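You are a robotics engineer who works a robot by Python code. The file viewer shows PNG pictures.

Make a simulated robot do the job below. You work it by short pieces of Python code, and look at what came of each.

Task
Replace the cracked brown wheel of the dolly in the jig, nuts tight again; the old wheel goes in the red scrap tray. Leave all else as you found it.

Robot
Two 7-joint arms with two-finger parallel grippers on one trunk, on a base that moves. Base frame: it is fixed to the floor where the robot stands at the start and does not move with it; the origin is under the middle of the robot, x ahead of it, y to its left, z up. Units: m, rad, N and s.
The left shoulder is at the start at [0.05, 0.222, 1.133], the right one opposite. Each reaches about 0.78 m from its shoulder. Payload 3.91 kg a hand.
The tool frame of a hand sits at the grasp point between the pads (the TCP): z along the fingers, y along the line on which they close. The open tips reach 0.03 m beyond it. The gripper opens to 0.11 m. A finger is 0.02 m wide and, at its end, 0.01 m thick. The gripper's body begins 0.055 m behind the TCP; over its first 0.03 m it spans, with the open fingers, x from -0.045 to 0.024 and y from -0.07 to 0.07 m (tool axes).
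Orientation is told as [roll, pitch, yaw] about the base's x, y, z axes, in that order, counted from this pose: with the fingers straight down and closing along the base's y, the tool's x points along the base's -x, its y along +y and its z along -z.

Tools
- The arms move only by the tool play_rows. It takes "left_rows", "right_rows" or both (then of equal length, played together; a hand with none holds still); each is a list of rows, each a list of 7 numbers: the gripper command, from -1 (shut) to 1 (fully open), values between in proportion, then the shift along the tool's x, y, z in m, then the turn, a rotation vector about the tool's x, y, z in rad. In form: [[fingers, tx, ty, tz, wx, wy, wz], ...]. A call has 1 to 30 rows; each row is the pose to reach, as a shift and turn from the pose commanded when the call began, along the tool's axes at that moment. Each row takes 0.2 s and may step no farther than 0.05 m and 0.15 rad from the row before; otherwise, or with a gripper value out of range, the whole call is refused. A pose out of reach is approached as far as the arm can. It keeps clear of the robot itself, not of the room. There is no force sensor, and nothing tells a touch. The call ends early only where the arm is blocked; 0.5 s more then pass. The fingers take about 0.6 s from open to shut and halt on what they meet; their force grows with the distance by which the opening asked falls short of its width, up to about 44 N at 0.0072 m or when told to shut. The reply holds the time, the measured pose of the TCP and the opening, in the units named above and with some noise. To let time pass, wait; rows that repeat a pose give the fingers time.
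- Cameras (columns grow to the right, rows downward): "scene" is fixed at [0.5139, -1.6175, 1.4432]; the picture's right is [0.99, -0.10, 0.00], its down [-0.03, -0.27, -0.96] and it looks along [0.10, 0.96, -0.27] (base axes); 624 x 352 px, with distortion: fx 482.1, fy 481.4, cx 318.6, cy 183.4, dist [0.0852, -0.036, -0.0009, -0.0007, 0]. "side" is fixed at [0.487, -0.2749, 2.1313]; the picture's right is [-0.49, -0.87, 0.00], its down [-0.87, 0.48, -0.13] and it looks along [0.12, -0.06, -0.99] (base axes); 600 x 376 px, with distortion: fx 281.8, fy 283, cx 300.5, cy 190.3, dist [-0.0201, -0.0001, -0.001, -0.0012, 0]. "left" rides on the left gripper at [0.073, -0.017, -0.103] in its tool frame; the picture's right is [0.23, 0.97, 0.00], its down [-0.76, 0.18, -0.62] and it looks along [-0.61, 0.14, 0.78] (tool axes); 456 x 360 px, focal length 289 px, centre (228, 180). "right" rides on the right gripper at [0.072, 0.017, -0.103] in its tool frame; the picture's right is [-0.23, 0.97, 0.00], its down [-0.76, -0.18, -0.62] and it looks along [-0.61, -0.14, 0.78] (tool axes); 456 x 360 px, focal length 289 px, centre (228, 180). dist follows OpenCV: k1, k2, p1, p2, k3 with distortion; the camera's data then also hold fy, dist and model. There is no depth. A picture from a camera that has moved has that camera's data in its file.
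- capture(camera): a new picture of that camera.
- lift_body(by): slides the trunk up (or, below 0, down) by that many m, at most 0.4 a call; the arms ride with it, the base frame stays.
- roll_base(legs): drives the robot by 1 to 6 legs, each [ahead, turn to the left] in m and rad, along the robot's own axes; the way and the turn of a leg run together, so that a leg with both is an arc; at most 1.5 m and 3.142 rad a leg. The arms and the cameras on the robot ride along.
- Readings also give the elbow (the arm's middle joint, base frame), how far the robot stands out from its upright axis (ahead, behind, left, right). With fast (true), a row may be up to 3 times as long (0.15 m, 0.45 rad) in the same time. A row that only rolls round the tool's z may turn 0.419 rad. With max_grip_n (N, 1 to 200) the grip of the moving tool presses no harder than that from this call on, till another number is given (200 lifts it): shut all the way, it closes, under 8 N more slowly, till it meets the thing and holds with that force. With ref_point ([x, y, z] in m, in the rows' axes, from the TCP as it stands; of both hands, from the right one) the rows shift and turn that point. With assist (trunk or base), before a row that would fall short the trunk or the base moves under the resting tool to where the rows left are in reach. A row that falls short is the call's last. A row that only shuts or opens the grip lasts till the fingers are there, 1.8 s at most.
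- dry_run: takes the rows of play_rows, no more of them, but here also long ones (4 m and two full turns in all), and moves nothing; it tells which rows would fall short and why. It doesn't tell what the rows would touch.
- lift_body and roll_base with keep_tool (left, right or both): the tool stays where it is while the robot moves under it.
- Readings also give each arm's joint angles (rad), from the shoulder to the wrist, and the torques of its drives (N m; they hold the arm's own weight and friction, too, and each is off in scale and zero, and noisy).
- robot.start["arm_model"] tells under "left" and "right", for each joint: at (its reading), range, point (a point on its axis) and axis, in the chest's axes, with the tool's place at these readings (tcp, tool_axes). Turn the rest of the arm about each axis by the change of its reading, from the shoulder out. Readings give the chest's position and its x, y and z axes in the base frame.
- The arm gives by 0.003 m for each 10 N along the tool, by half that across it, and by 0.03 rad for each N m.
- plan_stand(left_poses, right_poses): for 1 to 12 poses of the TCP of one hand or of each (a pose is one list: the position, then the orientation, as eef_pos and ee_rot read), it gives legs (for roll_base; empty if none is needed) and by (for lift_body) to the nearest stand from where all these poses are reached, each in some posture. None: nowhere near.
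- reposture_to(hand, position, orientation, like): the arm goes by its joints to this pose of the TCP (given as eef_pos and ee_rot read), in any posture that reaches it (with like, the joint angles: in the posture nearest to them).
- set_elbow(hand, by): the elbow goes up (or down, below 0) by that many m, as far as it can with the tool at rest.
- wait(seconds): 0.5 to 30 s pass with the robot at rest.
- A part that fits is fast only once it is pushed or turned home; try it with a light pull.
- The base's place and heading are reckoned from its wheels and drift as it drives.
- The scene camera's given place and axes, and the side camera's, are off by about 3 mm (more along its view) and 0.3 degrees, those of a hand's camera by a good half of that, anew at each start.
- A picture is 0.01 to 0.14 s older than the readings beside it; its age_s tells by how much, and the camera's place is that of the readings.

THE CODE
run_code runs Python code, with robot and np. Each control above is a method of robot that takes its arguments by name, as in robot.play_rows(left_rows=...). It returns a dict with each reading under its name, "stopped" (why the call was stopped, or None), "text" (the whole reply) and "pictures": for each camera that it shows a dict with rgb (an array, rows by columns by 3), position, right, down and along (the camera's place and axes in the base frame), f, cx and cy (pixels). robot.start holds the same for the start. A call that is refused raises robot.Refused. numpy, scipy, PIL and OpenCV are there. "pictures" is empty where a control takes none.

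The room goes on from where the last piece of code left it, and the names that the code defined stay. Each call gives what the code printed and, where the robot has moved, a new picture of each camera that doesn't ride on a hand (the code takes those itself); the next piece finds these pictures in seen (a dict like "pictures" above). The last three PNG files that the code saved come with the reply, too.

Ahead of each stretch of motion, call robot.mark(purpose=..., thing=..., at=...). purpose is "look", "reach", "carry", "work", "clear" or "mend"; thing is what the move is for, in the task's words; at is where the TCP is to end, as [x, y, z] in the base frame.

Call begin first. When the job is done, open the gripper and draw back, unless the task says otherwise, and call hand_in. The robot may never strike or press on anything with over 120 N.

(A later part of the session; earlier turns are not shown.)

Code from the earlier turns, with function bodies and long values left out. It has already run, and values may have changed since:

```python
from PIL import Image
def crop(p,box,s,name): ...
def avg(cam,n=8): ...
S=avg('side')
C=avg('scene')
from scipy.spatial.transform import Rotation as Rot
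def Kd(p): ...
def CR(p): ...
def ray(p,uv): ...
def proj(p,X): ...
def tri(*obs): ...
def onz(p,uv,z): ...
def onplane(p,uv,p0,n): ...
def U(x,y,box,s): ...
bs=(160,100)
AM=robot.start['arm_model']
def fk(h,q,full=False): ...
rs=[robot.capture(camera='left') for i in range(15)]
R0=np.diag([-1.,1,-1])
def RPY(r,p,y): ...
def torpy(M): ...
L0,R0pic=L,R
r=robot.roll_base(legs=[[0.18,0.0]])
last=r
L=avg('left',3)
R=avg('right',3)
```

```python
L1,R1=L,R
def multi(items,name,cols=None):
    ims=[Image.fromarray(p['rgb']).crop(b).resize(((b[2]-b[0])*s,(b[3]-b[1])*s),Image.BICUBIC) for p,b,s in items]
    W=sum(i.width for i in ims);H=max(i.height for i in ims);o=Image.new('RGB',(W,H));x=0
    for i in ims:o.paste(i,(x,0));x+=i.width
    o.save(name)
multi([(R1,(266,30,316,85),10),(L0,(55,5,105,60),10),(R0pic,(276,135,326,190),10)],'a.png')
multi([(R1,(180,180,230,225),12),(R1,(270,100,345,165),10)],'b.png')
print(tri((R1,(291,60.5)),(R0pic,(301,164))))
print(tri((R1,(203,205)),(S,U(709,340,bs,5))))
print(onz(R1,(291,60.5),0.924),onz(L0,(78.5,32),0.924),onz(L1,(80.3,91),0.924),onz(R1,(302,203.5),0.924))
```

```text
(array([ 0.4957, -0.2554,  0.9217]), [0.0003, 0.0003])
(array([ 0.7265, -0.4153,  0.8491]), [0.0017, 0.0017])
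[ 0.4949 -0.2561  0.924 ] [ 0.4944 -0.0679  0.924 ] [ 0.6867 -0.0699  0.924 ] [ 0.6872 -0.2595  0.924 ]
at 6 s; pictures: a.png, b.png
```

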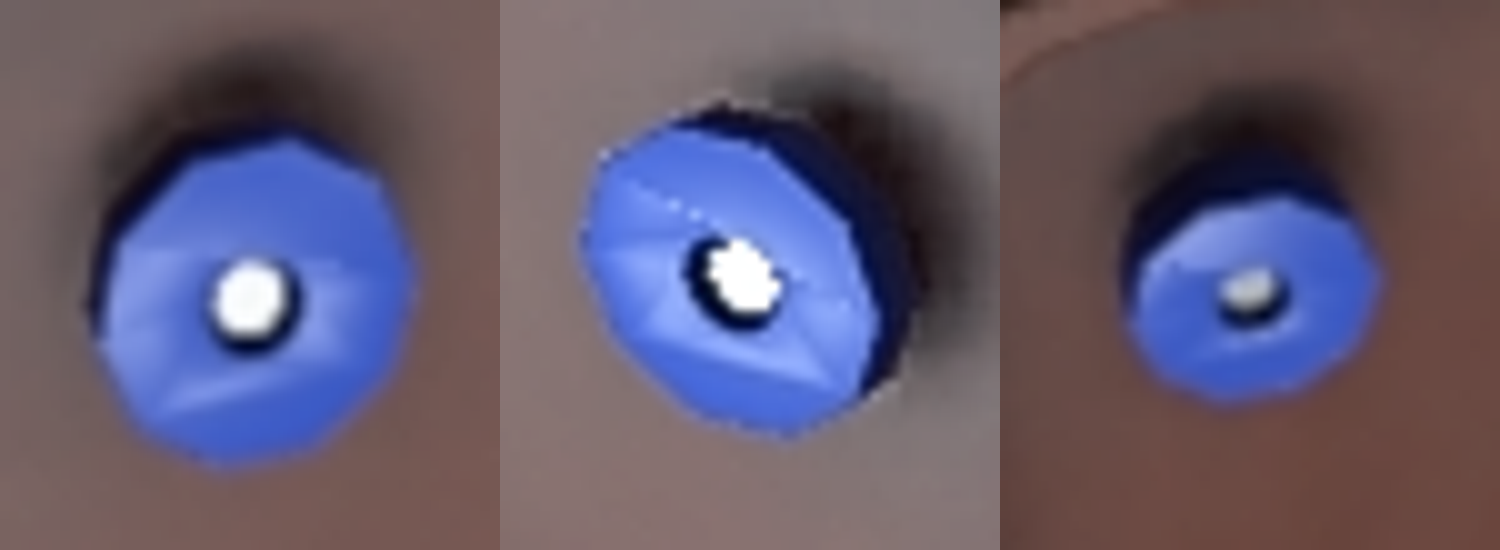

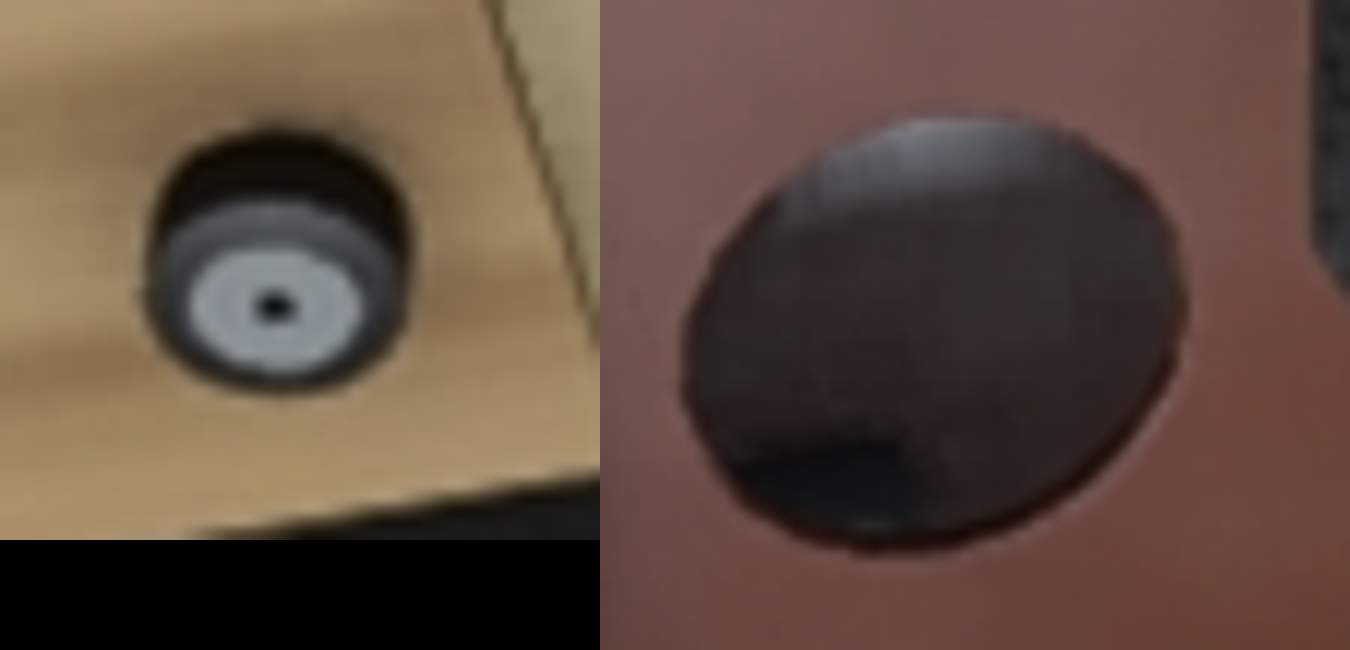

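```python
# state vector: x,y,z, tiltx,tilty (base rotvec), yaw (unwrapped), gap
def ori(s): return Rot.from_rotvec([s[3],s[4],0]).as_matrix()@Rot.from_rotvec([0,0,s[5]]).as_matrix()@R0
def g2c(gap): return float(np.clip(gap/0.055-1,-1,1))
cmd={}
for h in ['left','right']:
    e=last[h+'_ee_rot']; cmd[h]=np.array(list(last[h+'_eef_pos'])+[e[0],e[1],e[2],0.11])
LOG=[]
def mkrows(h,states):
    c=cmd[h];Rc=ori(c);rows=[];prev=np.zeros(3)
    for s in states:
        d=Rc.T@(s[:3]-c[:3]); w=Rot.from_matrix(Rc.T@ori(s)).as_rotvec()
        n=np.linalg.norm(w)
        if n>1e-6:
            cands=[w+k*2*np.pi*w/n for k in(-1,0,1)]; w=min(cands,key=lambda v:np.linalg.norm(v-prev))
        prev=w
        rows.append([g2c(s[6])]+[float(x) for x in d]+[float(x) for x in w])
    return rows
def show(r,hs=('left','right')):
    for h in hs:
        Rm=RPY(*r[h+'_ee_rot']); er=Rot.from_matrix(Rm@ori(cmd[h]).T).as_rotvec()
        print(h,'t',r['t'],'pos',np.array(r[h+'_eef_pos']),'err mm',np.round((np.array(r[h+'_eef_pos'])-cmd[h][:3])*1000,1),'rot err',np.round(er,3),'gap',r[h+'_finger_gap'],'\n    q',r[h+'_joint angles'],'tq',r[h+'_joint torques'])
    if r['stopped']: print('STOPPED',r['stopped'])
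def play(left=None,right=None,quiet=False,**kw):
    global last
    d={h:[np.array(s,float) for s in v] for h,v in(('left',left),('right',right)) if v is not None}
    n=max(len(v) for v in d.values())
    for v in d.values():
        while len(v)<n:v.append(v[-1].copy())
    nch=int(np.ceil(n/30)); sz=int(np.ceil(n/nch))
    for i in range(0,n,sz):
        a={h+'_rows':mkrows(h,v[i:i+sz]) for h,v in d.items()}
        r=robot.play_rows(**a,**kw); last=r
        for h,v in d.items(): cmd[h]=v[i:i+sz][-1].copy()
        LOG.append(({h:cmd[h].copy() for h in cmd},{k:v for k,v in r.items() if k!='pictures'}))
        if r['stopped'] or 'short' in r['text'] or 'commanded pose is now' in r['text']:
            print('!!!',r['text']); raise RuntimeError('stopped')
    if not quiet: show(r,list(d))
    return r
def dry(left=None,right=None,**kw):
    d={h:[np.array(s,float) for s in v] for h,v in(('left',left),('right',right)) if v is not None}
    n=max(len(v) for v in d.values())
    for v in d.values():
        while len(v)<n:v.append(v[-1].copy())
    idx=np.unique(np.linspace(0,n-1,min(n,30)).round().astype(int))
    a={h+'_rows':mkrows(h,[v[i] for i in idx]) for h,v in d.items()}
    return robot.dry_run(**a,**kw)['text']
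def W(base,**k):
    s=np.array(base,float).copy()
    for a,v in k.items():
        names=['x','y','z','a','b','yaw','gap']
        if a=='p': s[:len(v)]=v
        elif a in names: s[names.index(a)]=v
        elif a=='dp': s[:3]+=v
        else: s[names.index(a[1:])]+=v
    return s
def path(start,wps,v=0.04,w=0.14,blend=0.4,nmin=1,ease=True):
    pts=[np.array(start,float)]+[np.array(p,float) for p in wps]
    def cost(a,b):
        ang=np.linalg.norm(Rot.from_matrix(ori(a).T@ori(a+(b-a)*0.01)).as_rotvec())*100
        return max(np.linalg.norm(b[:3]-a[:3])/v,ang/w,abs(b[6]-a[6])/0.04,1e-6)
    dense=[pts[0]]
    for i in range(1,len(pts)-1):
        a,b,c=pts[i-1],pts[i],pts[i+1]
        bl=blend[i-1] if hasattr(blend,'__len__') else blend
        r_=bl*min(cost(a,b),cost(b,c))
        p0=b+(a-b)*r_/cost(a,b);p1=b+(c-b)*r_/cost(b,c)
        a0=dense[-1]
        dense+=[a0+(p0-a0)*t for t in np.linspace(0,1,20)[1:]]
        dense+=[(1-t)**2*p0+2*t*(1-t)*b+t*t*p1 for t in np.linspace(0,1,12)[1:]]
    a0=dense[-1];dense+=[a0+(pts[-1]-a0)*t for t in np.linspace(0,1,20)[1:]]
    dense=np.array(dense);s=np.concatenate([[0],np.cumsum([cost(a,b) for a,b in zip(dense[:-1],dense[1:])])])
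    n=nmin
    while True:
        sp=np.ones(n)
        if ease and n>=3: sp[0]=0.6;sp[-1]=0.45
        if ease and n>=6: sp[-2]=0.8;sp[-1]=0.35
        if sp.sum()>=s[-1]*0.999:break
        n+=1
    t=np.cumsum(sp)/sp.sum()*s[-1]
    return [np.array([np.interp(x,s,dense[:,j]) for j in range(7)]) for x in t]
def chest(): return np.array(last['chest position']),np.array(last['chest axes']).T
def ik(h,s,q0,it=60):
    cp,cR=chest();Pt=cR.T@(s[:3]-cp);Rt=cR.T@ori(s);q=np.array(q0,float)
    for _ in range(it):
        P_,R_,pts,ax=fk(h,q,True)
        e=np.r_[Pt-P_,0.3*Rot.from_matrix(Rt@R_.T).as_rotvec()]
        if np.linalg.norm(e)<1e-5:break
        J=np.vstack([np.cross(ax,P_-pts).T,0.3*ax.T])
        q+=J.T@np.linalg.solve(J@J.T+1e-4*np.eye(6),e)
    return q,np.linalg.norm(e)
def track(h,states,q0=None):
    q=np.array(last[h+'_joint angles'] if q0 is None else q0);out=[]
    for s in states:
        q,e=ik(h,s,q);out.append(np.r_[q,e])
    return np.array(out)
NUT={'NL':np.array([0.4965,-0.0665]),'NR':np.array([0.4952,-0.2558]),'FL':np.array([0.686,-0.069]),'FR':np.array([0.685,-0.2585])}
for yaw in [-0.6,-1.0,-1.3]:
    st=path(cmd['left'],[W(cmd['left'],p=[0.4965,-0.0665,1.04],yaw=yaw,gap=0.044),W(cmd['left'],p=[0.4965,-0.0665,0.94],yaw=yaw,gap=0.044)])
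    print(yaw,len(st),track('left',st)[-1],dry(left=st))
# decagon corners of NL, from first left picture
v=[onz(L0,U(x-500,y,(55,5),10),0.923) for x,y in [(675,125),(768,150),(848,222),(880,320),(858,398),(790,438),(697,412),(612,330),(581,235),(604,157)]]
v=np.array(v);c=v.mean(0);print(c,np.linalg.norm(v-c,axis=1),np.degrees(np.arctan2(*(v-c)[:,[1,0]].T))%36)
```

```text
-0.6 9 [ 1.7265  0.045  -1.7378  1.63   -1.4238  1.4048 -2.1814  0.    ] every row is in reach
-1.0 11 [ 1.6946  0.0499 -1.7048  1.6301 -1.4549  1.4378 -2.577   0.    ] every row is in reach
-1.3 13 [ 1.6722  0.0527 -1.6817  1.6301 -1.4764  1.4609 -2.8745  0.    ] every row is in reach
[ 0.4956 -0.0691  0.923 ] [0.0146 0.0145 0.015  0.015  0.0152 0.0156 0.0152 0.0151 0.0151 0.015 ] [17.6135 17.14   17.1426 16.6664 17.8897 17.8394 17.4206 13.4937 14.2434 16.2116]
at 6 s; pictures: scene, side
```

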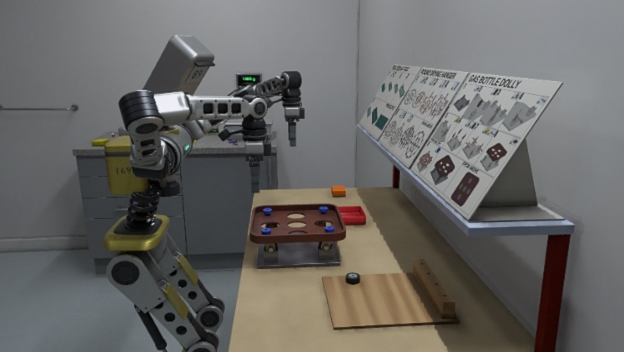

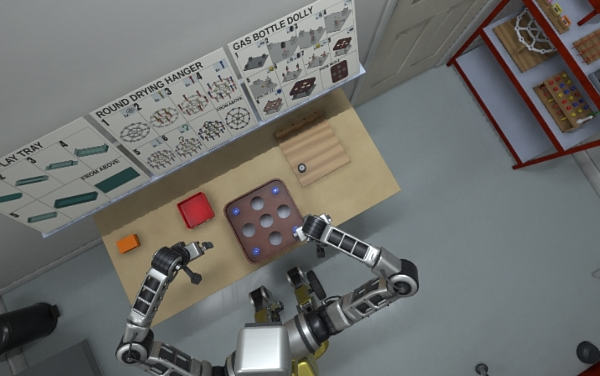

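```python
robot.mark(purpose='reach',thing='near-left blue nut',at=[0.496,-0.067,0.942])
c=cmd['left']
st=path(c,[W(c,p=[0.4965,-0.0675,1.06],yaw=-0.85,gap=0.06),W(c,p=[0.4965,-0.0675,0.985],yaw=-0.96,gap=0.044)])
play(left=st)
L2=avg('left',3)
Image.fromarray(L2['rgb']).resize((456*3,1080),Image.BICUBIC).save('a.png')
print(proj(L2,[0.4965,-0.0675,0.923]))
```

```text
left t 8.0 pos [ 0.4938 -0.068   0.9838] err mm [-2.7 -0.5 -1.2] rot err [-0.007  0.002  0.002] gap 0.0441 
    q [1.758, 0.059, -1.634, 1.63, -1.388, 1.506, -2.541] tq [14.82, 0.89, 6.2, -0.78, 0.16, -0.03, -0.03]
[[232.8436 111.7545]]
at 8 s; pictures: scene, side, a.png
```

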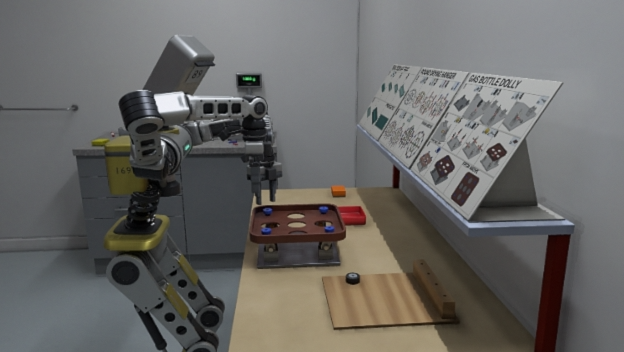

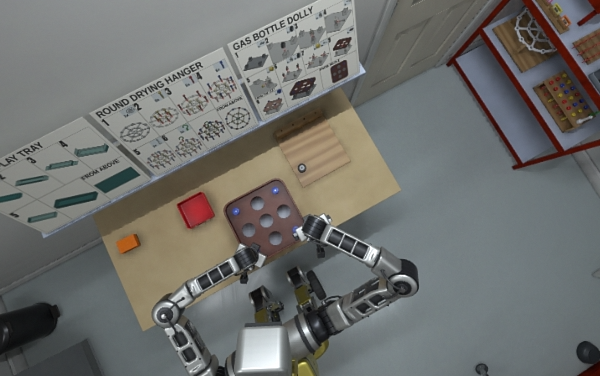

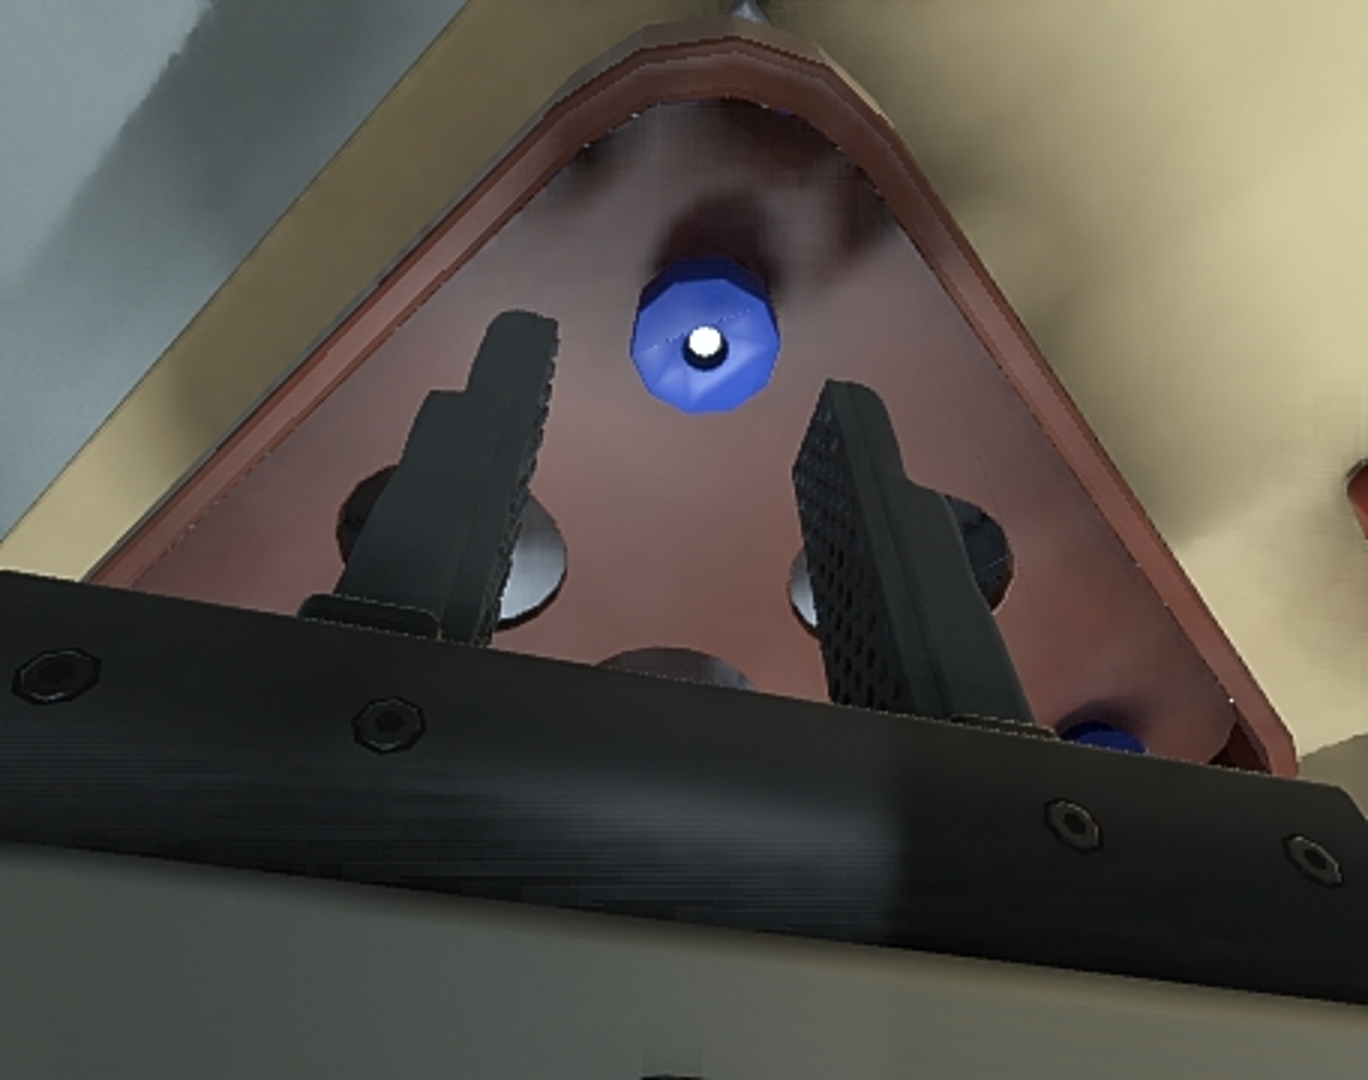

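```python
from scipy.optimize import least_squares
from PIL import ImageDraw
def toolcam(p,r,h):
    Rt=RPY(*r[h+'_ee_rot']);Pt=np.array(r[h+'_eef_pos'])
    return Rt.T@(p['position']-Pt),Rt.T@CR(p)
print(toolcam(L2,last,'left')); print(toolcam(L0,robot.start,'left')); print(toolcam(R0pic,robot.start,'right'))
def intool(p,tc):
    q=dict(p);q['position']=tc[0];q['right'],q['down'],q['along']=tc[1].T;return q
def draw(p,box,s,lines=(),pts=(),gam=1.0):
    rgb=(255*(p['rgb']/255.)**gam).astype(np.uint8)
    im=Image.fromarray(rgb).crop(box).resize(((box[2]-box[0])*s,(box[3]-box[1])*s),Image.BICUBIC);d=ImageDraw.Draw(im)
    f=lambda X:[((u-box[0]+0.5)*s-0.5,(v-box[1]+0.5)*s-0.5) for u,v in proj(p,np.array(X,float))]
    for l in lines:d.line(f(l),fill=(0,255,0),width=1)
    for X in pts:
        u,v=f(X)[0];d.line([(u-6,v),(u+6,v)],fill=(255,0,0));d.line([(u,v-6),(u,v+6)],fill=(255,0,0))
    return im
def hcat(ims,name):
    o=Image.new('RGB',(sum(i.width for i in ims),max(i.height for i in ims)));x=0
    for i in ims:o.paste(i,(x,0));x+=i.width
    o.save(name)
def fing(gap):
    o=[]
    for sg in(-1,1):
        y=sg*gap/2
        o.append([[0.01,y,-0.03],[0.01,y,0.03],[-0.01,y,0.03],[-0.01,y,-0.03]])
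        o.append([[0.01,y,0.03],[0.01,y+sg*0.01,0.03],[0.01,y+sg*0.01,0.0]])
    return o
TC={'left':toolcam(L0,robot.start,'left'),'right':toolcam(R0pic,robot.start,'right')}
draw(intool(L2,TC['left']),(135,80,335,220),7,fing(0.0441),gam=0.6).save('a.png')
hcat([draw(intool(L1,TC['left']),(60,75,140,175),9,fing(0.1103),gam=0.6),draw(intool(L1,TC['left']),(305,125,385,225),9,fing(0.1103),gam=0.6)],'b.png')
hcat([draw(intool(R1,TC['right']),(70,125,150,225),9,fing(0.1101),gam=0.6),draw(intool(R1,TC['right']),(320,70,400,170),9,fing(0.1101),gam=0.6)],'c.png')
```

```text
(array([ 0.0732, -0.0177, -0.1021]), array([[ 0.2271, -0.7619, -0.6065],
       [ 0.9739,  0.1771,  0.1421],
       [-0.0008, -0.623 ,  0.7822]]))
(array([ 0.0735, -0.0163, -0.1036]), array([[ 0.2262, -0.7612, -0.6078],
       [ 0.9741,  0.1779,  0.1398],
       [ 0.0017, -0.6236,  0.7817]]))
(array([ 0.0723,  0.0161, -0.1038]), array([[-0.2267, -0.7612, -0.6076],
       [ 0.974 , -0.1771, -0.1415],
       [ 0.0001, -0.6238,  0.7816]]))
at 8 s; pictures: a.png, b.png, c.png
```

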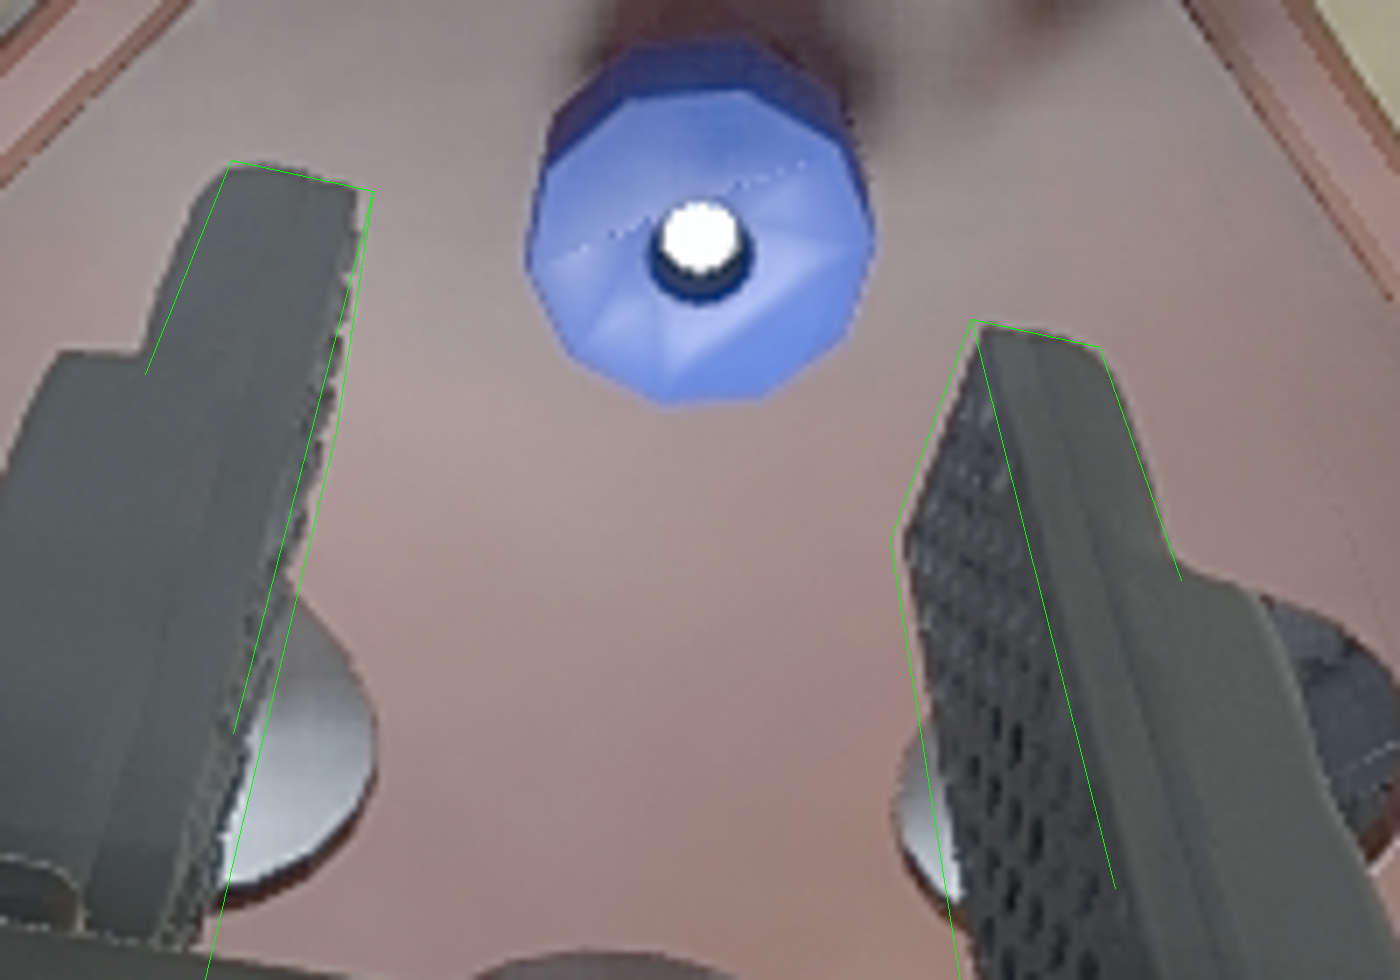

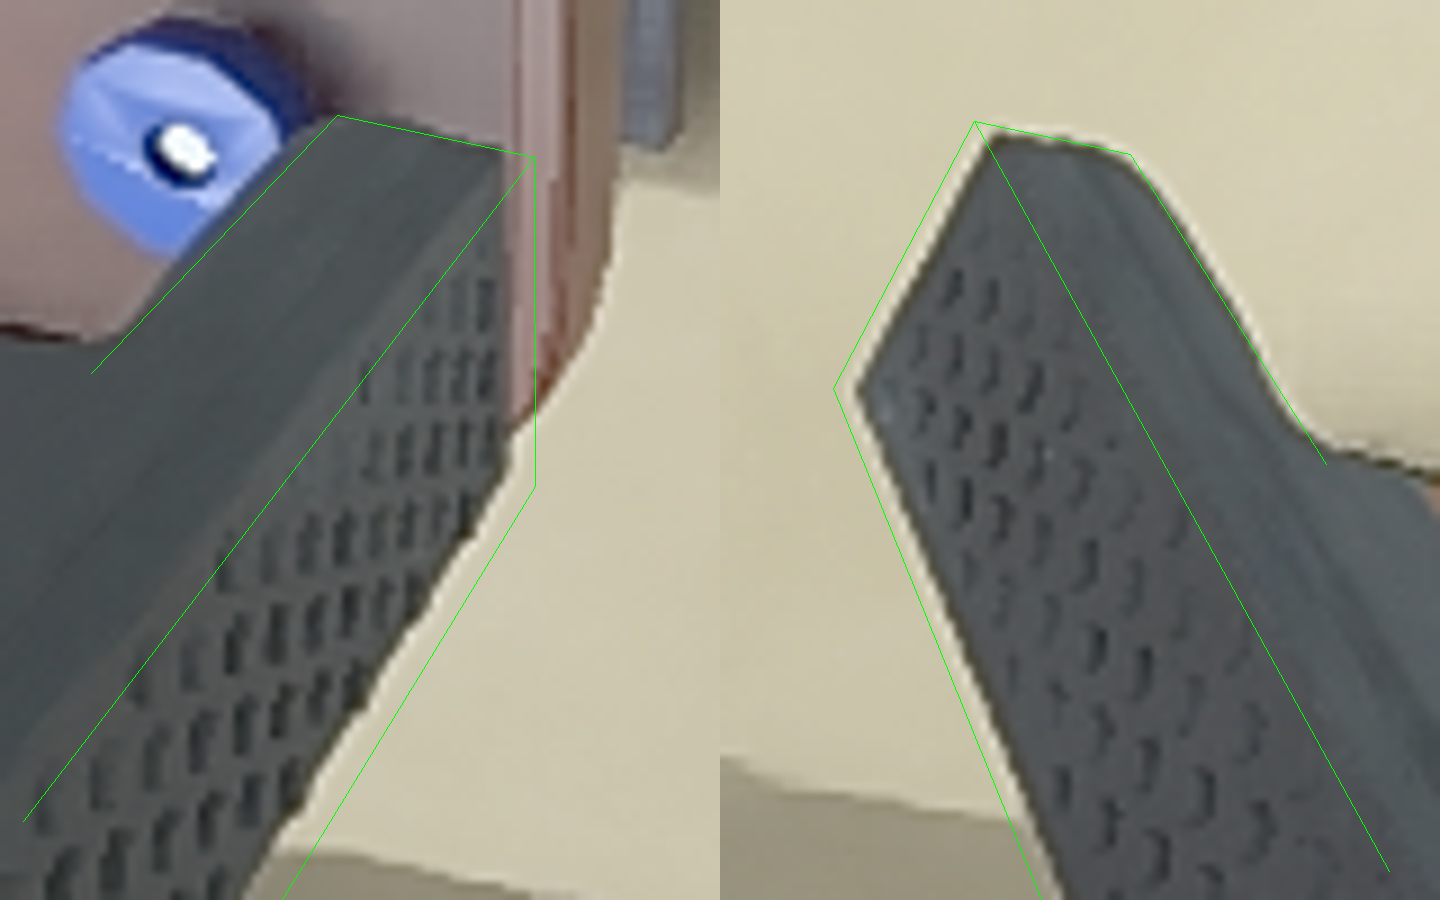

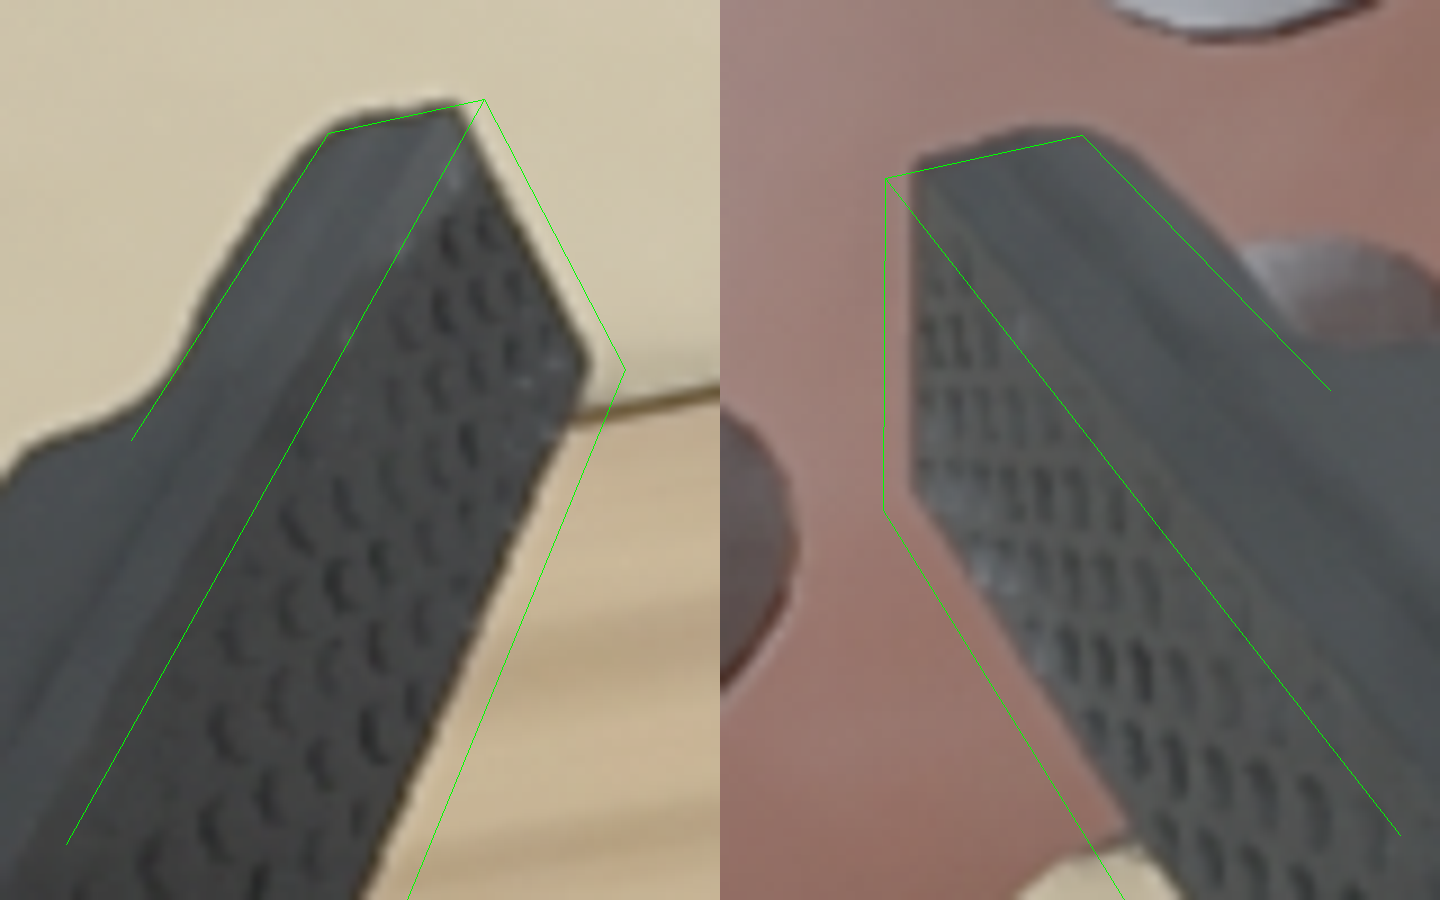

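```python
obs={'left':[(U(358,190,(135,80),7),1,-1,0.0441),(U(985,326,(135,80),7),1,1,0.0441),(U(903,540,(135,80),7),-1,1,0.0441),
 (U(503,153,(60,75),9),1,-1,0.1103),(U(510,466,(60,75),9),-1,-1,0.1103),(U(275,133,(305,125),9),1,1,0.1103),(U(135,390,(305,125),9),-1,1,0.1103)],
 'right':[(U(457,101,(70,125),9),1,-1,0.1101),(U(592,367,(70,125),9),-1,-1,0.1101),(U(192,161,(320,70),9),1,1,0.1101),(U(192,488,(320,70),9),-1,1,0.1101)]}
def nomR(sg):
    M=np.array([[0.2272*sg,-0.7612,-0.6074],[0.9739,0.1776*sg,0.1417*sg],[0,-0.6237,0.7817]]);u,s,vt=np.linalg.svd(M);return u@vt
NOM={'left':(np.array([0.0731,-0.017,-0.103]),nomR(1)),'right':(np.array([0.0722,0.0166,-0.1034]),nomR(-1))}
def res(x):
    o=[]
    for i,h in enumerate(['left','right']):
        tc=(NOM[h][0]+x[6*i:6*i+3]*1e-3,Rot.from_rotvec(x[6*i+3:6*i+6]*1e-3).as_matrix()@NOM[h][1]);p=intool(L2,tc)
        for uv,sx,sy,gp in obs[h]:
            o+=list((proj(p,[sx*(0.01+x[13]*1e-3),sy*(gp/2+x[12]*1e-3),0.03+x[14]*1e-3])[0]-uv)/0.4)
        o+=list(x[6*i:6*i+3]/1.2)+list(x[6*i+3:6*i+6]/2.0)
    return np.array(o+[x[12]/2,x[13]/0.5,x[14]/0.7])
s=least_squares(res,np.zeros(15));print(s.x,np.round(s.fun,1))
for i,h in enumerate(['left','right']):
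    TC[h]=(NOM[h][0]+s.x[6*i:6*i+3]*1e-3,Rot.from_rotvec(s.x[6*i+3:6*i+6]*1e-3).as_matrix()@NOM[h][1])
def fixcam(p,h):
    "picture with the mount correction; also the tool pose that goes with it"
    Rt=CR(p)@NOM[h][1].T;Pt=p['position']-Rt@NOM[h][0]
    q=dict(p);q['position']=Pt+Rt@TC[h][0];q['right'],q['down'],q['along']=(Rt@TC[h][1]).T;q['P']=Pt;q['R']=Rt;q['h']=h
    return q
def look(h,n=3): return fixcam(avg(h,n),h)
L2f=fixcam(L2,'left');print(L2f['P'],torpy(L2f['R']),last['left_ee_rot'])
cor=[U(x,y,(135,80),7) for x,y in [(627,99),(745,89),(843,145),(876,243),(848,341),(765,399),(664,406),(570,359),(526,266),(545,167)]]
def fitdec(p,cor,rad=0.015,x0=None):
    v=np.array([onz(p,uv,0.923) for uv in cor]);c=v.mean(0);an=np.arctan2(*(v-c)[:,[1,0]].T)
    ph=np.angle(np.exp(10j*an).sum())/10;k=np.round((an-ph)/(np.pi/5))
    f=lambda x:(proj(p,np.c_[x[0]+rad*np.cos(x[3]+k*np.pi/5),x[1]+rad*np.sin(x[3]+k*np.pi/5),x[2]+0*k])-np.array(cor)).ravel()
    s=least_squares(f,np.r_[c,ph]);return s.x,np.abs(s.fun).max(),c
print(fitdec(L2f,cor))
P_,R_=fk('left',last['left_joint angles']);print(chest()[1]@P_+chest()[0],torpy(chest()[1]@R_),last['text'])
```

```text
[-0.3132  0.5099  0.1596  1.0857 -0.3384 -2.2307 -1.3585 -0.4845  0.7116 -0.5643 -0.0967  1.2783  0.9987 -0.4076 -0.2965] [-0.5 -0.2 -0.   0.   0.7 -0.3  0.7 -0.2 -0.6  1.6 -0.3 -0.5  0.1 -0.3 -0.3  0.4  0.1  0.5 -0.2 -1.1 -0.6  0.2  0.7 -0.9  0.4  0.6 -0.5  0.1 -1.1
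 -0.4  0.6 -0.3 -0.   0.6  0.5 -0.8 -0.4]
[ 0.4931 -0.0682  0.9829] [-0.0034 -0.0029 -0.9581] [-0.004, -0.004, -0.958]
(array([ 0.4979, -0.0668,  0.9283,  0.3027]), np.float64(0.5052421122264974), array([ 0.5   , -0.0685,  0.923 ]))
[ 0.4948 -0.0666  0.9823] [-0.0007 -0.0029 -0.9593] t: 8.0
left_eef_pos: [0.4938, -0.068, 0.9838]
left_ee_rot: [-0.004, -0.004, -0.958]
left_finger_gap: 0.0441
left_joint angles: [1.758, 0.059, -1.634, 1.63, -1.388, 1.506, -2.541]
left_joint torques: [14.82, 0.89, 6.2, -0.78, 0.16, -0.03, -0.03]
left_elbow: [0.4715, 0.2212, 1.1849]
right_eef_pos: [0.4728, -0.3129, 1.1109]
right_ee_rot: [0.0, -0.001, -0.001]
right_finger_gap: 0.1101
right_joint angles: [-0.168, 2.18, 0.436, 1.998, -0.934, 1.51, -2.545]
right_joint torques: [5.89, 5.76, 4.39, -3.09, 0.04, 0.02, 0.02]
right_elbow: [0.2268, -0.4617, 1.3059]
left joints allow a turn about the tool's z of: [0.349, -6.109]
trunk travel left (down, up): [-0.375, 0.107]
robot x, y, heading: [0.1289, 0.0012, 0.002]
stands out: [0.426, 0.293, 0.293, 0.536]
chest position: [0.1283, 0.0017, 1.1322]
chest axes: [[1.0, -0.0005, 0.0], [0.0005, 1.0, 0.0], [0.0, 0.0, 1.0]]
at 8 s; pictures: none, as the robot has not moved
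```

```python
print('rim inner',[onz(L2f,U(x,y,(0,0),3),0.925) for x,y in [(300,420),(1100,490)]],[onz(L2f,U(x,y,(0,0),3),0.907) for x,y in [(450,285),(950,275)]])
cmd['left'][:3]+=np.array([-0.0025,-0.0005,-0.0012])
c=cmd['left']
st=path(c,[W(c,p=[0.498,-0.067,0.965]),W(c,p=[0.498,-0.067,0.9435],gap=0.042)],v=0.02)
play(left=st)
L3=look('left');print(L3['P'],torpy(L3['R']))
def circ(c,r,n=(0,0,1),N=40,ph=0):
    n=np.array(n,float);n/=np.linalg.norm(n);a=np.array([1.,0,0]) if abs(n[0])<0.9 else np.array([0,1.,0]);a=a-n*(a@n);a/=np.linalg.norm(a);b=np.cross(n,a)
    return [np.array(c)+r*(a*np.cos(t+ph)+b*np.sin(t+ph)) for t in np.linspace(0,2*np.pi,N+1)]
draw(L3,(135,70,335,220),6,[circ([0.498,-0.067,0.928],0.015,N=10,ph=0.3027)],gam=0.7).save('a.png')
```

```text
rim inner [array([ 0.4542, -0.1435,  0.925 ]), array([ 0.5845, -0.0236,  0.925 ])] [array([ 0.4586, -0.1045,  0.907 ]), array([ 0.5274, -0.0235,  0.907 ])]
left t 9.2 pos [ 0.4993 -0.0666  0.943 ] err mm [ 1.3  0.4 -0.5] rot err [-0.006  0.003  0.002] gap 0.0424 
    q [1.689, 0.058, -1.693, 1.625, -1.456, 1.447, -2.546] tq [15.34, 0.4, 6.44, -0.31, 0.21, 0.03, -0.11]
[ 0.4968 -0.0659  0.9434] [-0.0027 -0.0007 -0.9581]
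at 9 s; pictures: scene, side, a.png
```

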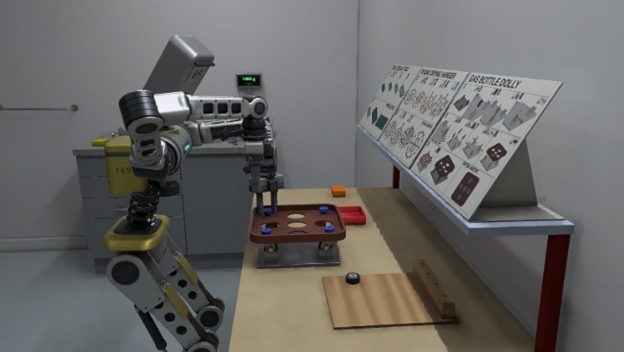

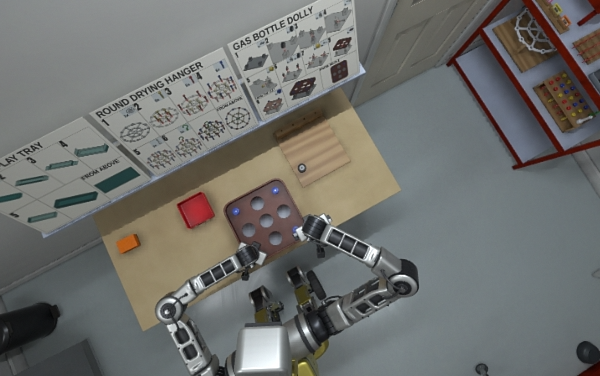

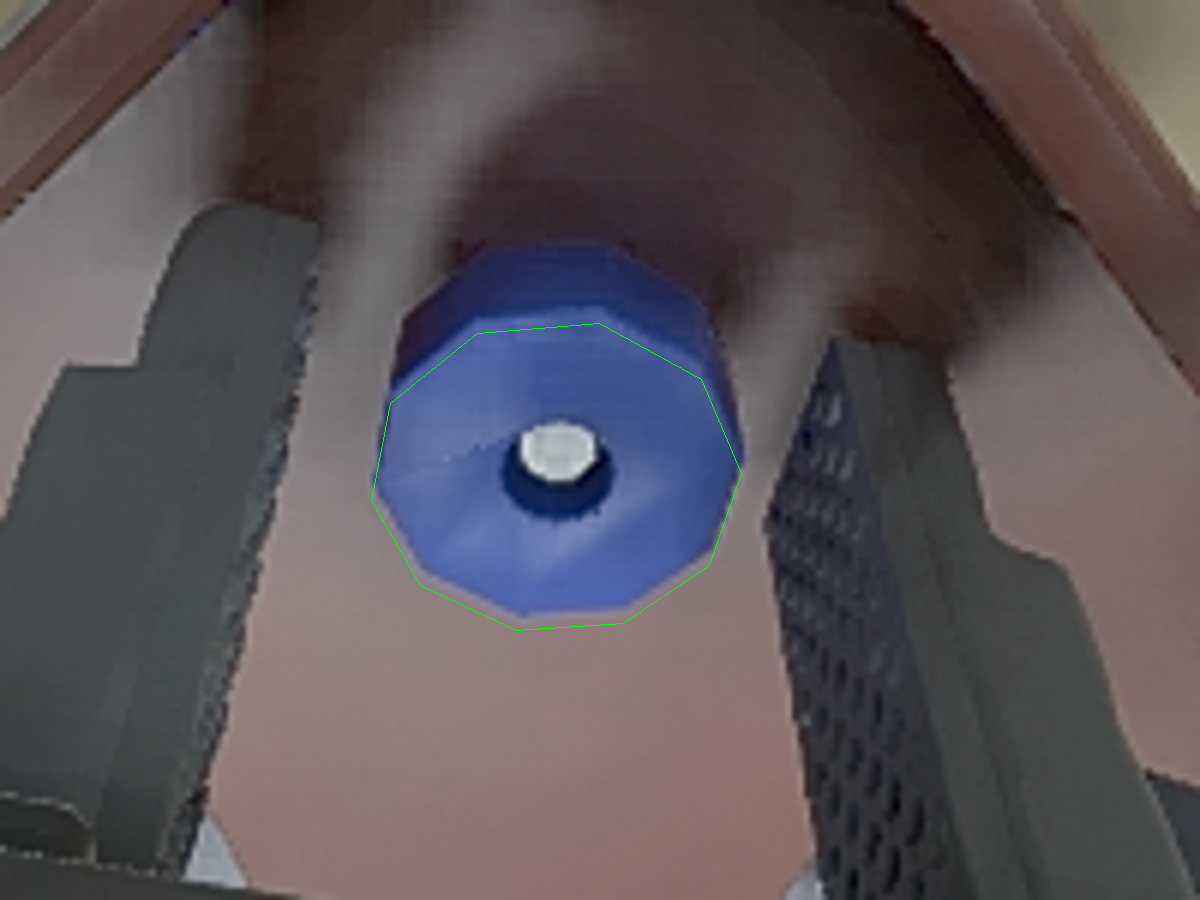

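```python
from scipy.ndimage import map_coordinates,gaussian_filter
from scipy.spatial import ConvexHull
def blue(p):
    a=p['rgb'].astype(float)+12;return (a[...,2]-a[...,0])/(a[...,2]+a[...,0])
def nutpts(x,H=0.0095,rad=0.015):
    an=x[3]+np.arange(10)*np.pi/5
    t=np.c_[x[0]+rad*np.cos(an),x[1]+rad*np.sin(an),np.full(10,x[2])]
    return np.vstack([t,t-[0,0,H]])
def fitnut(p,x0,fixz=False,H=0.0095,verbose=False):
    im=gaussian_filter(blue(p),0.5);x=np.array(x0,float)
    for it,sr in enumerate([10,6,3,2,2]):
        uv=proj(p,nutpts(x,H));hv=ConvexHull(uv).vertices;cen=uv.mean(0);E=[]
        for i,j in zip(hv,np.roll(hv,-1)):
            d=uv[j]-uv[i];l=np.linalg.norm(d)
            if l<3:continue
            n=np.array([d[1],-d[0]])/l
            if n@(uv[i]-cen)<0:n=-n
            for t in np.linspace(0.12,0.88,max(2,int(l/2))):
                q=uv[i]+t*d;ss=np.arange(-sr-1,sr+1.01,0.25);Q=q+np.outer(ss,n)
                pr=map_coordinates(im,[Q[:,1],Q[:,0]],order=1,mode='nearest');gr=pr[:-6]-pr[6:];k=gr.argmax()
                if gr[k]>0.08 and pr[k]>0.15:
                    wv=np.clip(gr-0.6*gr[k],0,None)*(abs(np.arange(len(gr))-k)<6)
                    E.append((i,j,q+n*(wv@ss[3:-3])/wv.sum(),n,0.5 if (i>9 or j>9) else 1))
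        def f(y):
            y=y.copy()
            if fixz:y[2]=x0[2]
            u=proj(p,nutpts(y,H));o=[]
            for i,j,q,n,w_ in E:
                d=u[j]-u[i];m=np.array([d[1],-d[0]])/np.linalg.norm(d);o.append(w_*(m@(q-u[i])))
            return np.array(o+[(y[2]-x0[2])*50])
        s=least_squares(f,x,loss='soft_l1',f_scale=0.3,x_scale=[1e-3,1e-3,1e-3,0.05]);x=s.x
        if fixz:x[2]=x0[2]
    return x,np.sqrt(np.mean(s.fun**2)),len(E)
def fitnut2(p,c,z=0.928,**k):
    o=[fitnut(p,[c[0],c[1],z,ph],**k) for ph in (0,0.21,0.42)]
    x,e,n=min(o,key=lambda t:t[1]);x[3]%=np.pi/5
    return x,round(e,2),n
def rel(p,X): return p['R'].T@(np.array(X[:3])-p['P'])
for H in [0.008,0.0095,0.011]:
  for p in (L2f,L3):
    x,e,n=fitnut2(p,[0.498,-0.067],H=H);print(H,x,e,n,'tool',rel(p,x)*1000)
cor=[U(x,y,(135,70),6) for x,y in [(477,317),(603,305),(708,362),(745,452),(710,548),(627,607),(523,616),(417,570),(375,482),(390,386)]]
x=fitdec(L3,cor)[0];print(x,rel(L3,x)*1000)
def fkpose(r,h):
    P_,R_=fk(h,r[h+'_joint angles']);cR=np.array(r['chest axes']).T
    return cR@P_+np.array(r['chest position']),cR@R_
for c_,r in LOG: print(c_['left'][:3],fkpose(r,'left')[0],r['left_eef_pos'],r['chest position'])
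```

```text
0.008 [ 0.4966 -0.0659  0.9307  0.3062] 0.26 76 tool [ 0.0339  4.3467 52.1005]
0.008 [ 0.4957 -0.0648  0.9298  0.3145] 0.43 93 tool [ 1.5205 -0.1499 13.6032]
0.0095 [ 0.4973 -0.0665  0.9292  0.3015] 0.19 75 tool [-0.8684  4.602  53.594 ]
0.0095 [ 0.4964 -0.0655  0.9286  0.3045] 0.3 93 tool [ 0.5959  0.061  14.774 ]
0.011 [ 0.498  -0.0671  0.9278  0.2992] 0.16 78 tool [-1.7462  4.8568 55.0458]
0.011 [ 0.4972 -0.0662  0.9273  0.2947] 0.23 92 tool [-0.423   0.2986 16.0577]
[ 0.497  -0.0659  0.9277  0.3069] [-0.1098  0.3013 15.6932]
[ 0.4965 -0.0675  0.985 ] [ 0.4948 -0.0666  0.9823] [0.4938, -0.068, 0.9838] [0.1283, 0.0017, 1.1322]
[ 0.498  -0.067   0.9435] [ 0.4992 -0.0651  0.9425] [0.4993, -0.0666, 0.943] [0.1282, 0.0018, 1.1322]
at 9 s; pictures: none, as the robot has not moved
```

```python
import inspect
def fitnut2(p,c,z=0.928,H=0.011,**k):
    o=[fitnut(p,[c[0],c[1],z,ph],H=H,**k) for ph in (0,0.21,0.42)]
    x,e,n=min(o,key=lambda t:t[1]);x[3]%=np.pi/5
    return x,round(e,2),n
def show(r,hs=('left','right')):
    for h in hs:
        Rm=RPY(*r[h+'_ee_rot']); er=Rot.from_matrix(Rm@ori(cmd[h]).T).as_rotvec()
        Pf,Rf=fkpose(r,h)
        print(h,'t',r['t'],'cmd',cmd[h],'\n    err mm',np.round((np.array(r[h+'_eef_pos'])-cmd[h][:3])*1000,1),'fk',np.round((Pf-cmd[h][:3])*1000,1),'rot err',np.round(er,3),np.round(Rot.from_matrix(Rf@ori(cmd[h]).T).as_rotvec(),3),'gap',r[h+'_finger_gap'],'\n    q',r[h+'_joint angles'],'tq',r[h+'_joint torques'])
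    if r['stopped']: print('STOPPED',r['stopped'])
robot.mark(purpose='work',thing='near-left blue nut: unscrew',at=[0.498,-0.067,0.9435])
c=cmd['left']
play(left=[W(c,gap=0)])
L4=look('left');x,e,n=fitnut2(L4,[0.498,-0.067]);print(x,e,n,rel(L4,x)*1000)
c=cmd['left']
play(left=[W(c,dyaw=a) for a in (0.1,0.3,0.6,0.95,1.3,1.57)])
L5=look('left');x,e,n=fitnut2(L5,[0.498,-0.067]);print(x,e,n,rel(L5,x)*1000)
hcat([draw(p,(135,70,335,220),4,gam=0.7) for p in (L4,L5)],'a.png')
```

```text
left t 10.2 cmd [ 0.498  -0.067   0.9435  0.001  -0.001  -0.96    0.    ] 
    err mm [ 1.4  0.5 -0.3] fk [ 1.6  1.9 -0.4] rot err [-0.005  0.001  0.002] [-0.004  0.001  0.002] gap 0.0282 
    q [1.691, 0.058, -1.693, 1.625, -1.456, 1.447, -2.546] tq [15.02, -0.37, 6.24, -0.58, 0.14, -0.05, -0.07]
[ 0.4968 -0.0658  0.9281  0.2905] 0.32 90 [ 0.1029  0.0062 15.418 ]
left t 11.8 cmd [ 0.498  -0.067   0.9435  0.001  -0.001   0.61    0.    ] 
    err mm [1.7 0.3 0. ] fk [1.8 1.  0.8] rot err [-0.003  0.002  0.001] [-0.002  0.002 -0.001] gap 0.0282 
    q [1.758, 0.045, -1.754, 1.62, -1.388, 1.389, -0.991] tq [16.02, 0.24, 6.22, -1.68, -0.23, -0.18, -0.07]
[ 0.4985 -0.0661  0.9286  0.614 ] 0.32 87 [-0.5248  0.0712 16.2585]
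at 12 s; pictures: scene, side, a.png
```

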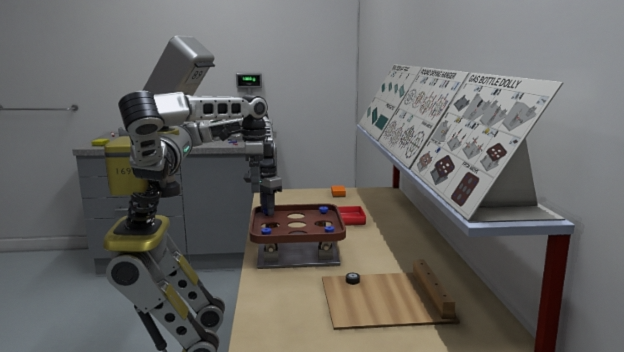

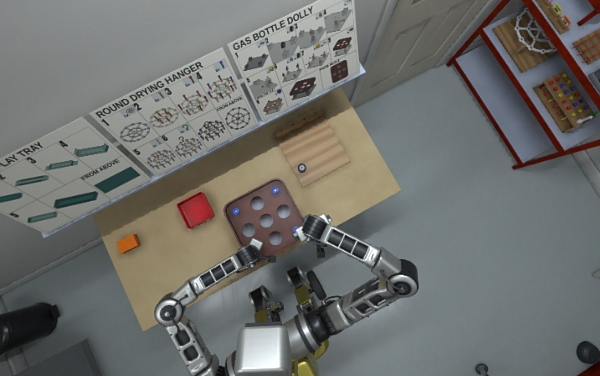

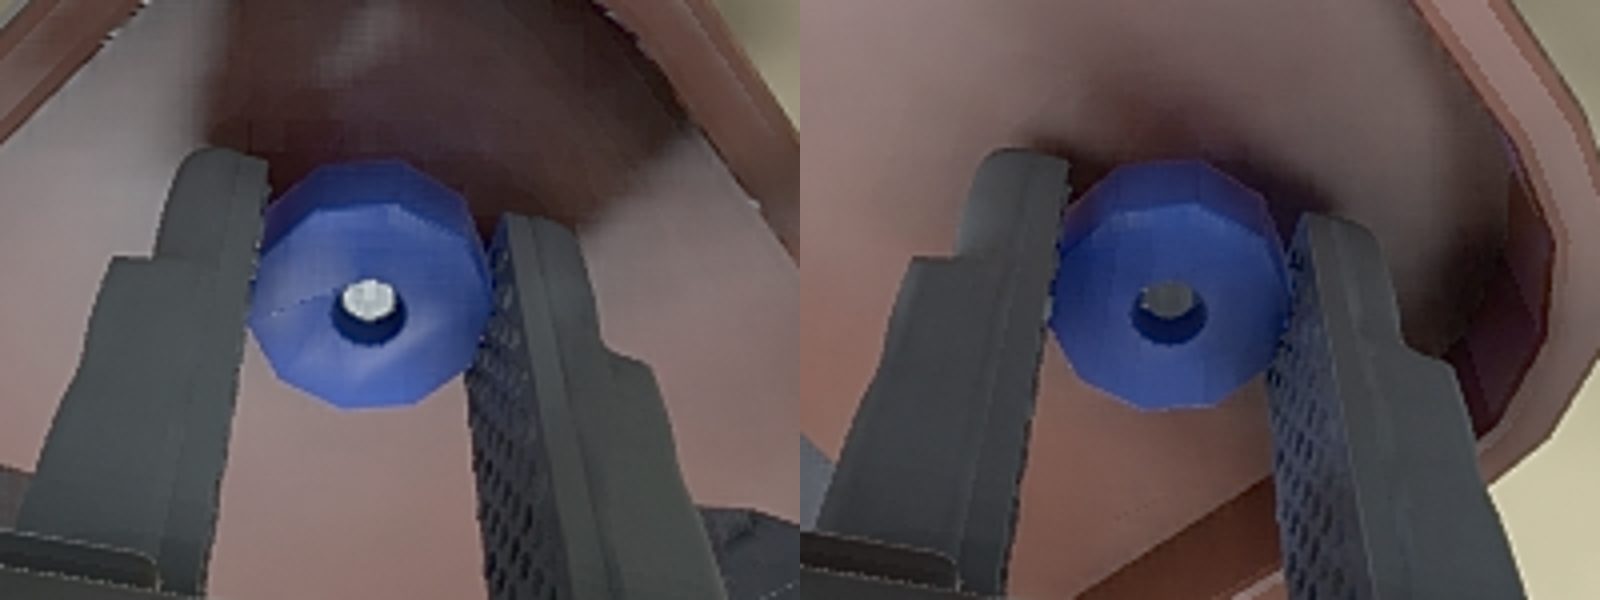

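```python
c=cmd['left']
A=np.array([0.25,0.65,1.05,1.45,1.8])
try:
    play(left=[W(c,dyaw=a,dz=0.002*a/1.8) for a in A])
except robot.Refused as e:
    print('refused',e)
    play(left=[W(c,dyaw=0.14,dz=0.002)]+[W(c,dyaw=a,dz=0.002) for a in (0.55,0.96,1.37,1.78)])
L6=look('left');x,e,n=fitnut2(L6,[0.498,-0.067]);print(x,e,n,rel(L6,x)*1000)
hcat([draw(p,(210,130,245,165),14,gam=0.6) for p in (L4,L5,L6)],'a.png')
```

```text
left t 13.3 cmd [ 0.498  -0.067   0.9455  0.001  -0.001   2.41    0.    ] 
    err mm [2.1 0.9 0.4] fk [ 1.1  1.  -0. ] rot err [ 0.002  0.004 -0.001] [ 0.001  0.005 -0.001] gap 0.0282 
    q [1.866, 0.014, -1.876, 1.616, -1.272, 1.272, 0.778] tq [16.01, 0.77, 7.11, -1.71, -0.12, -0.33, -0.16]
[ 0.4986 -0.0675  0.9305  0.5192] 0.36 94 [ 0.859  -0.2837 13.669 ]
at 13 s; pictures: scene, side, a.png
```

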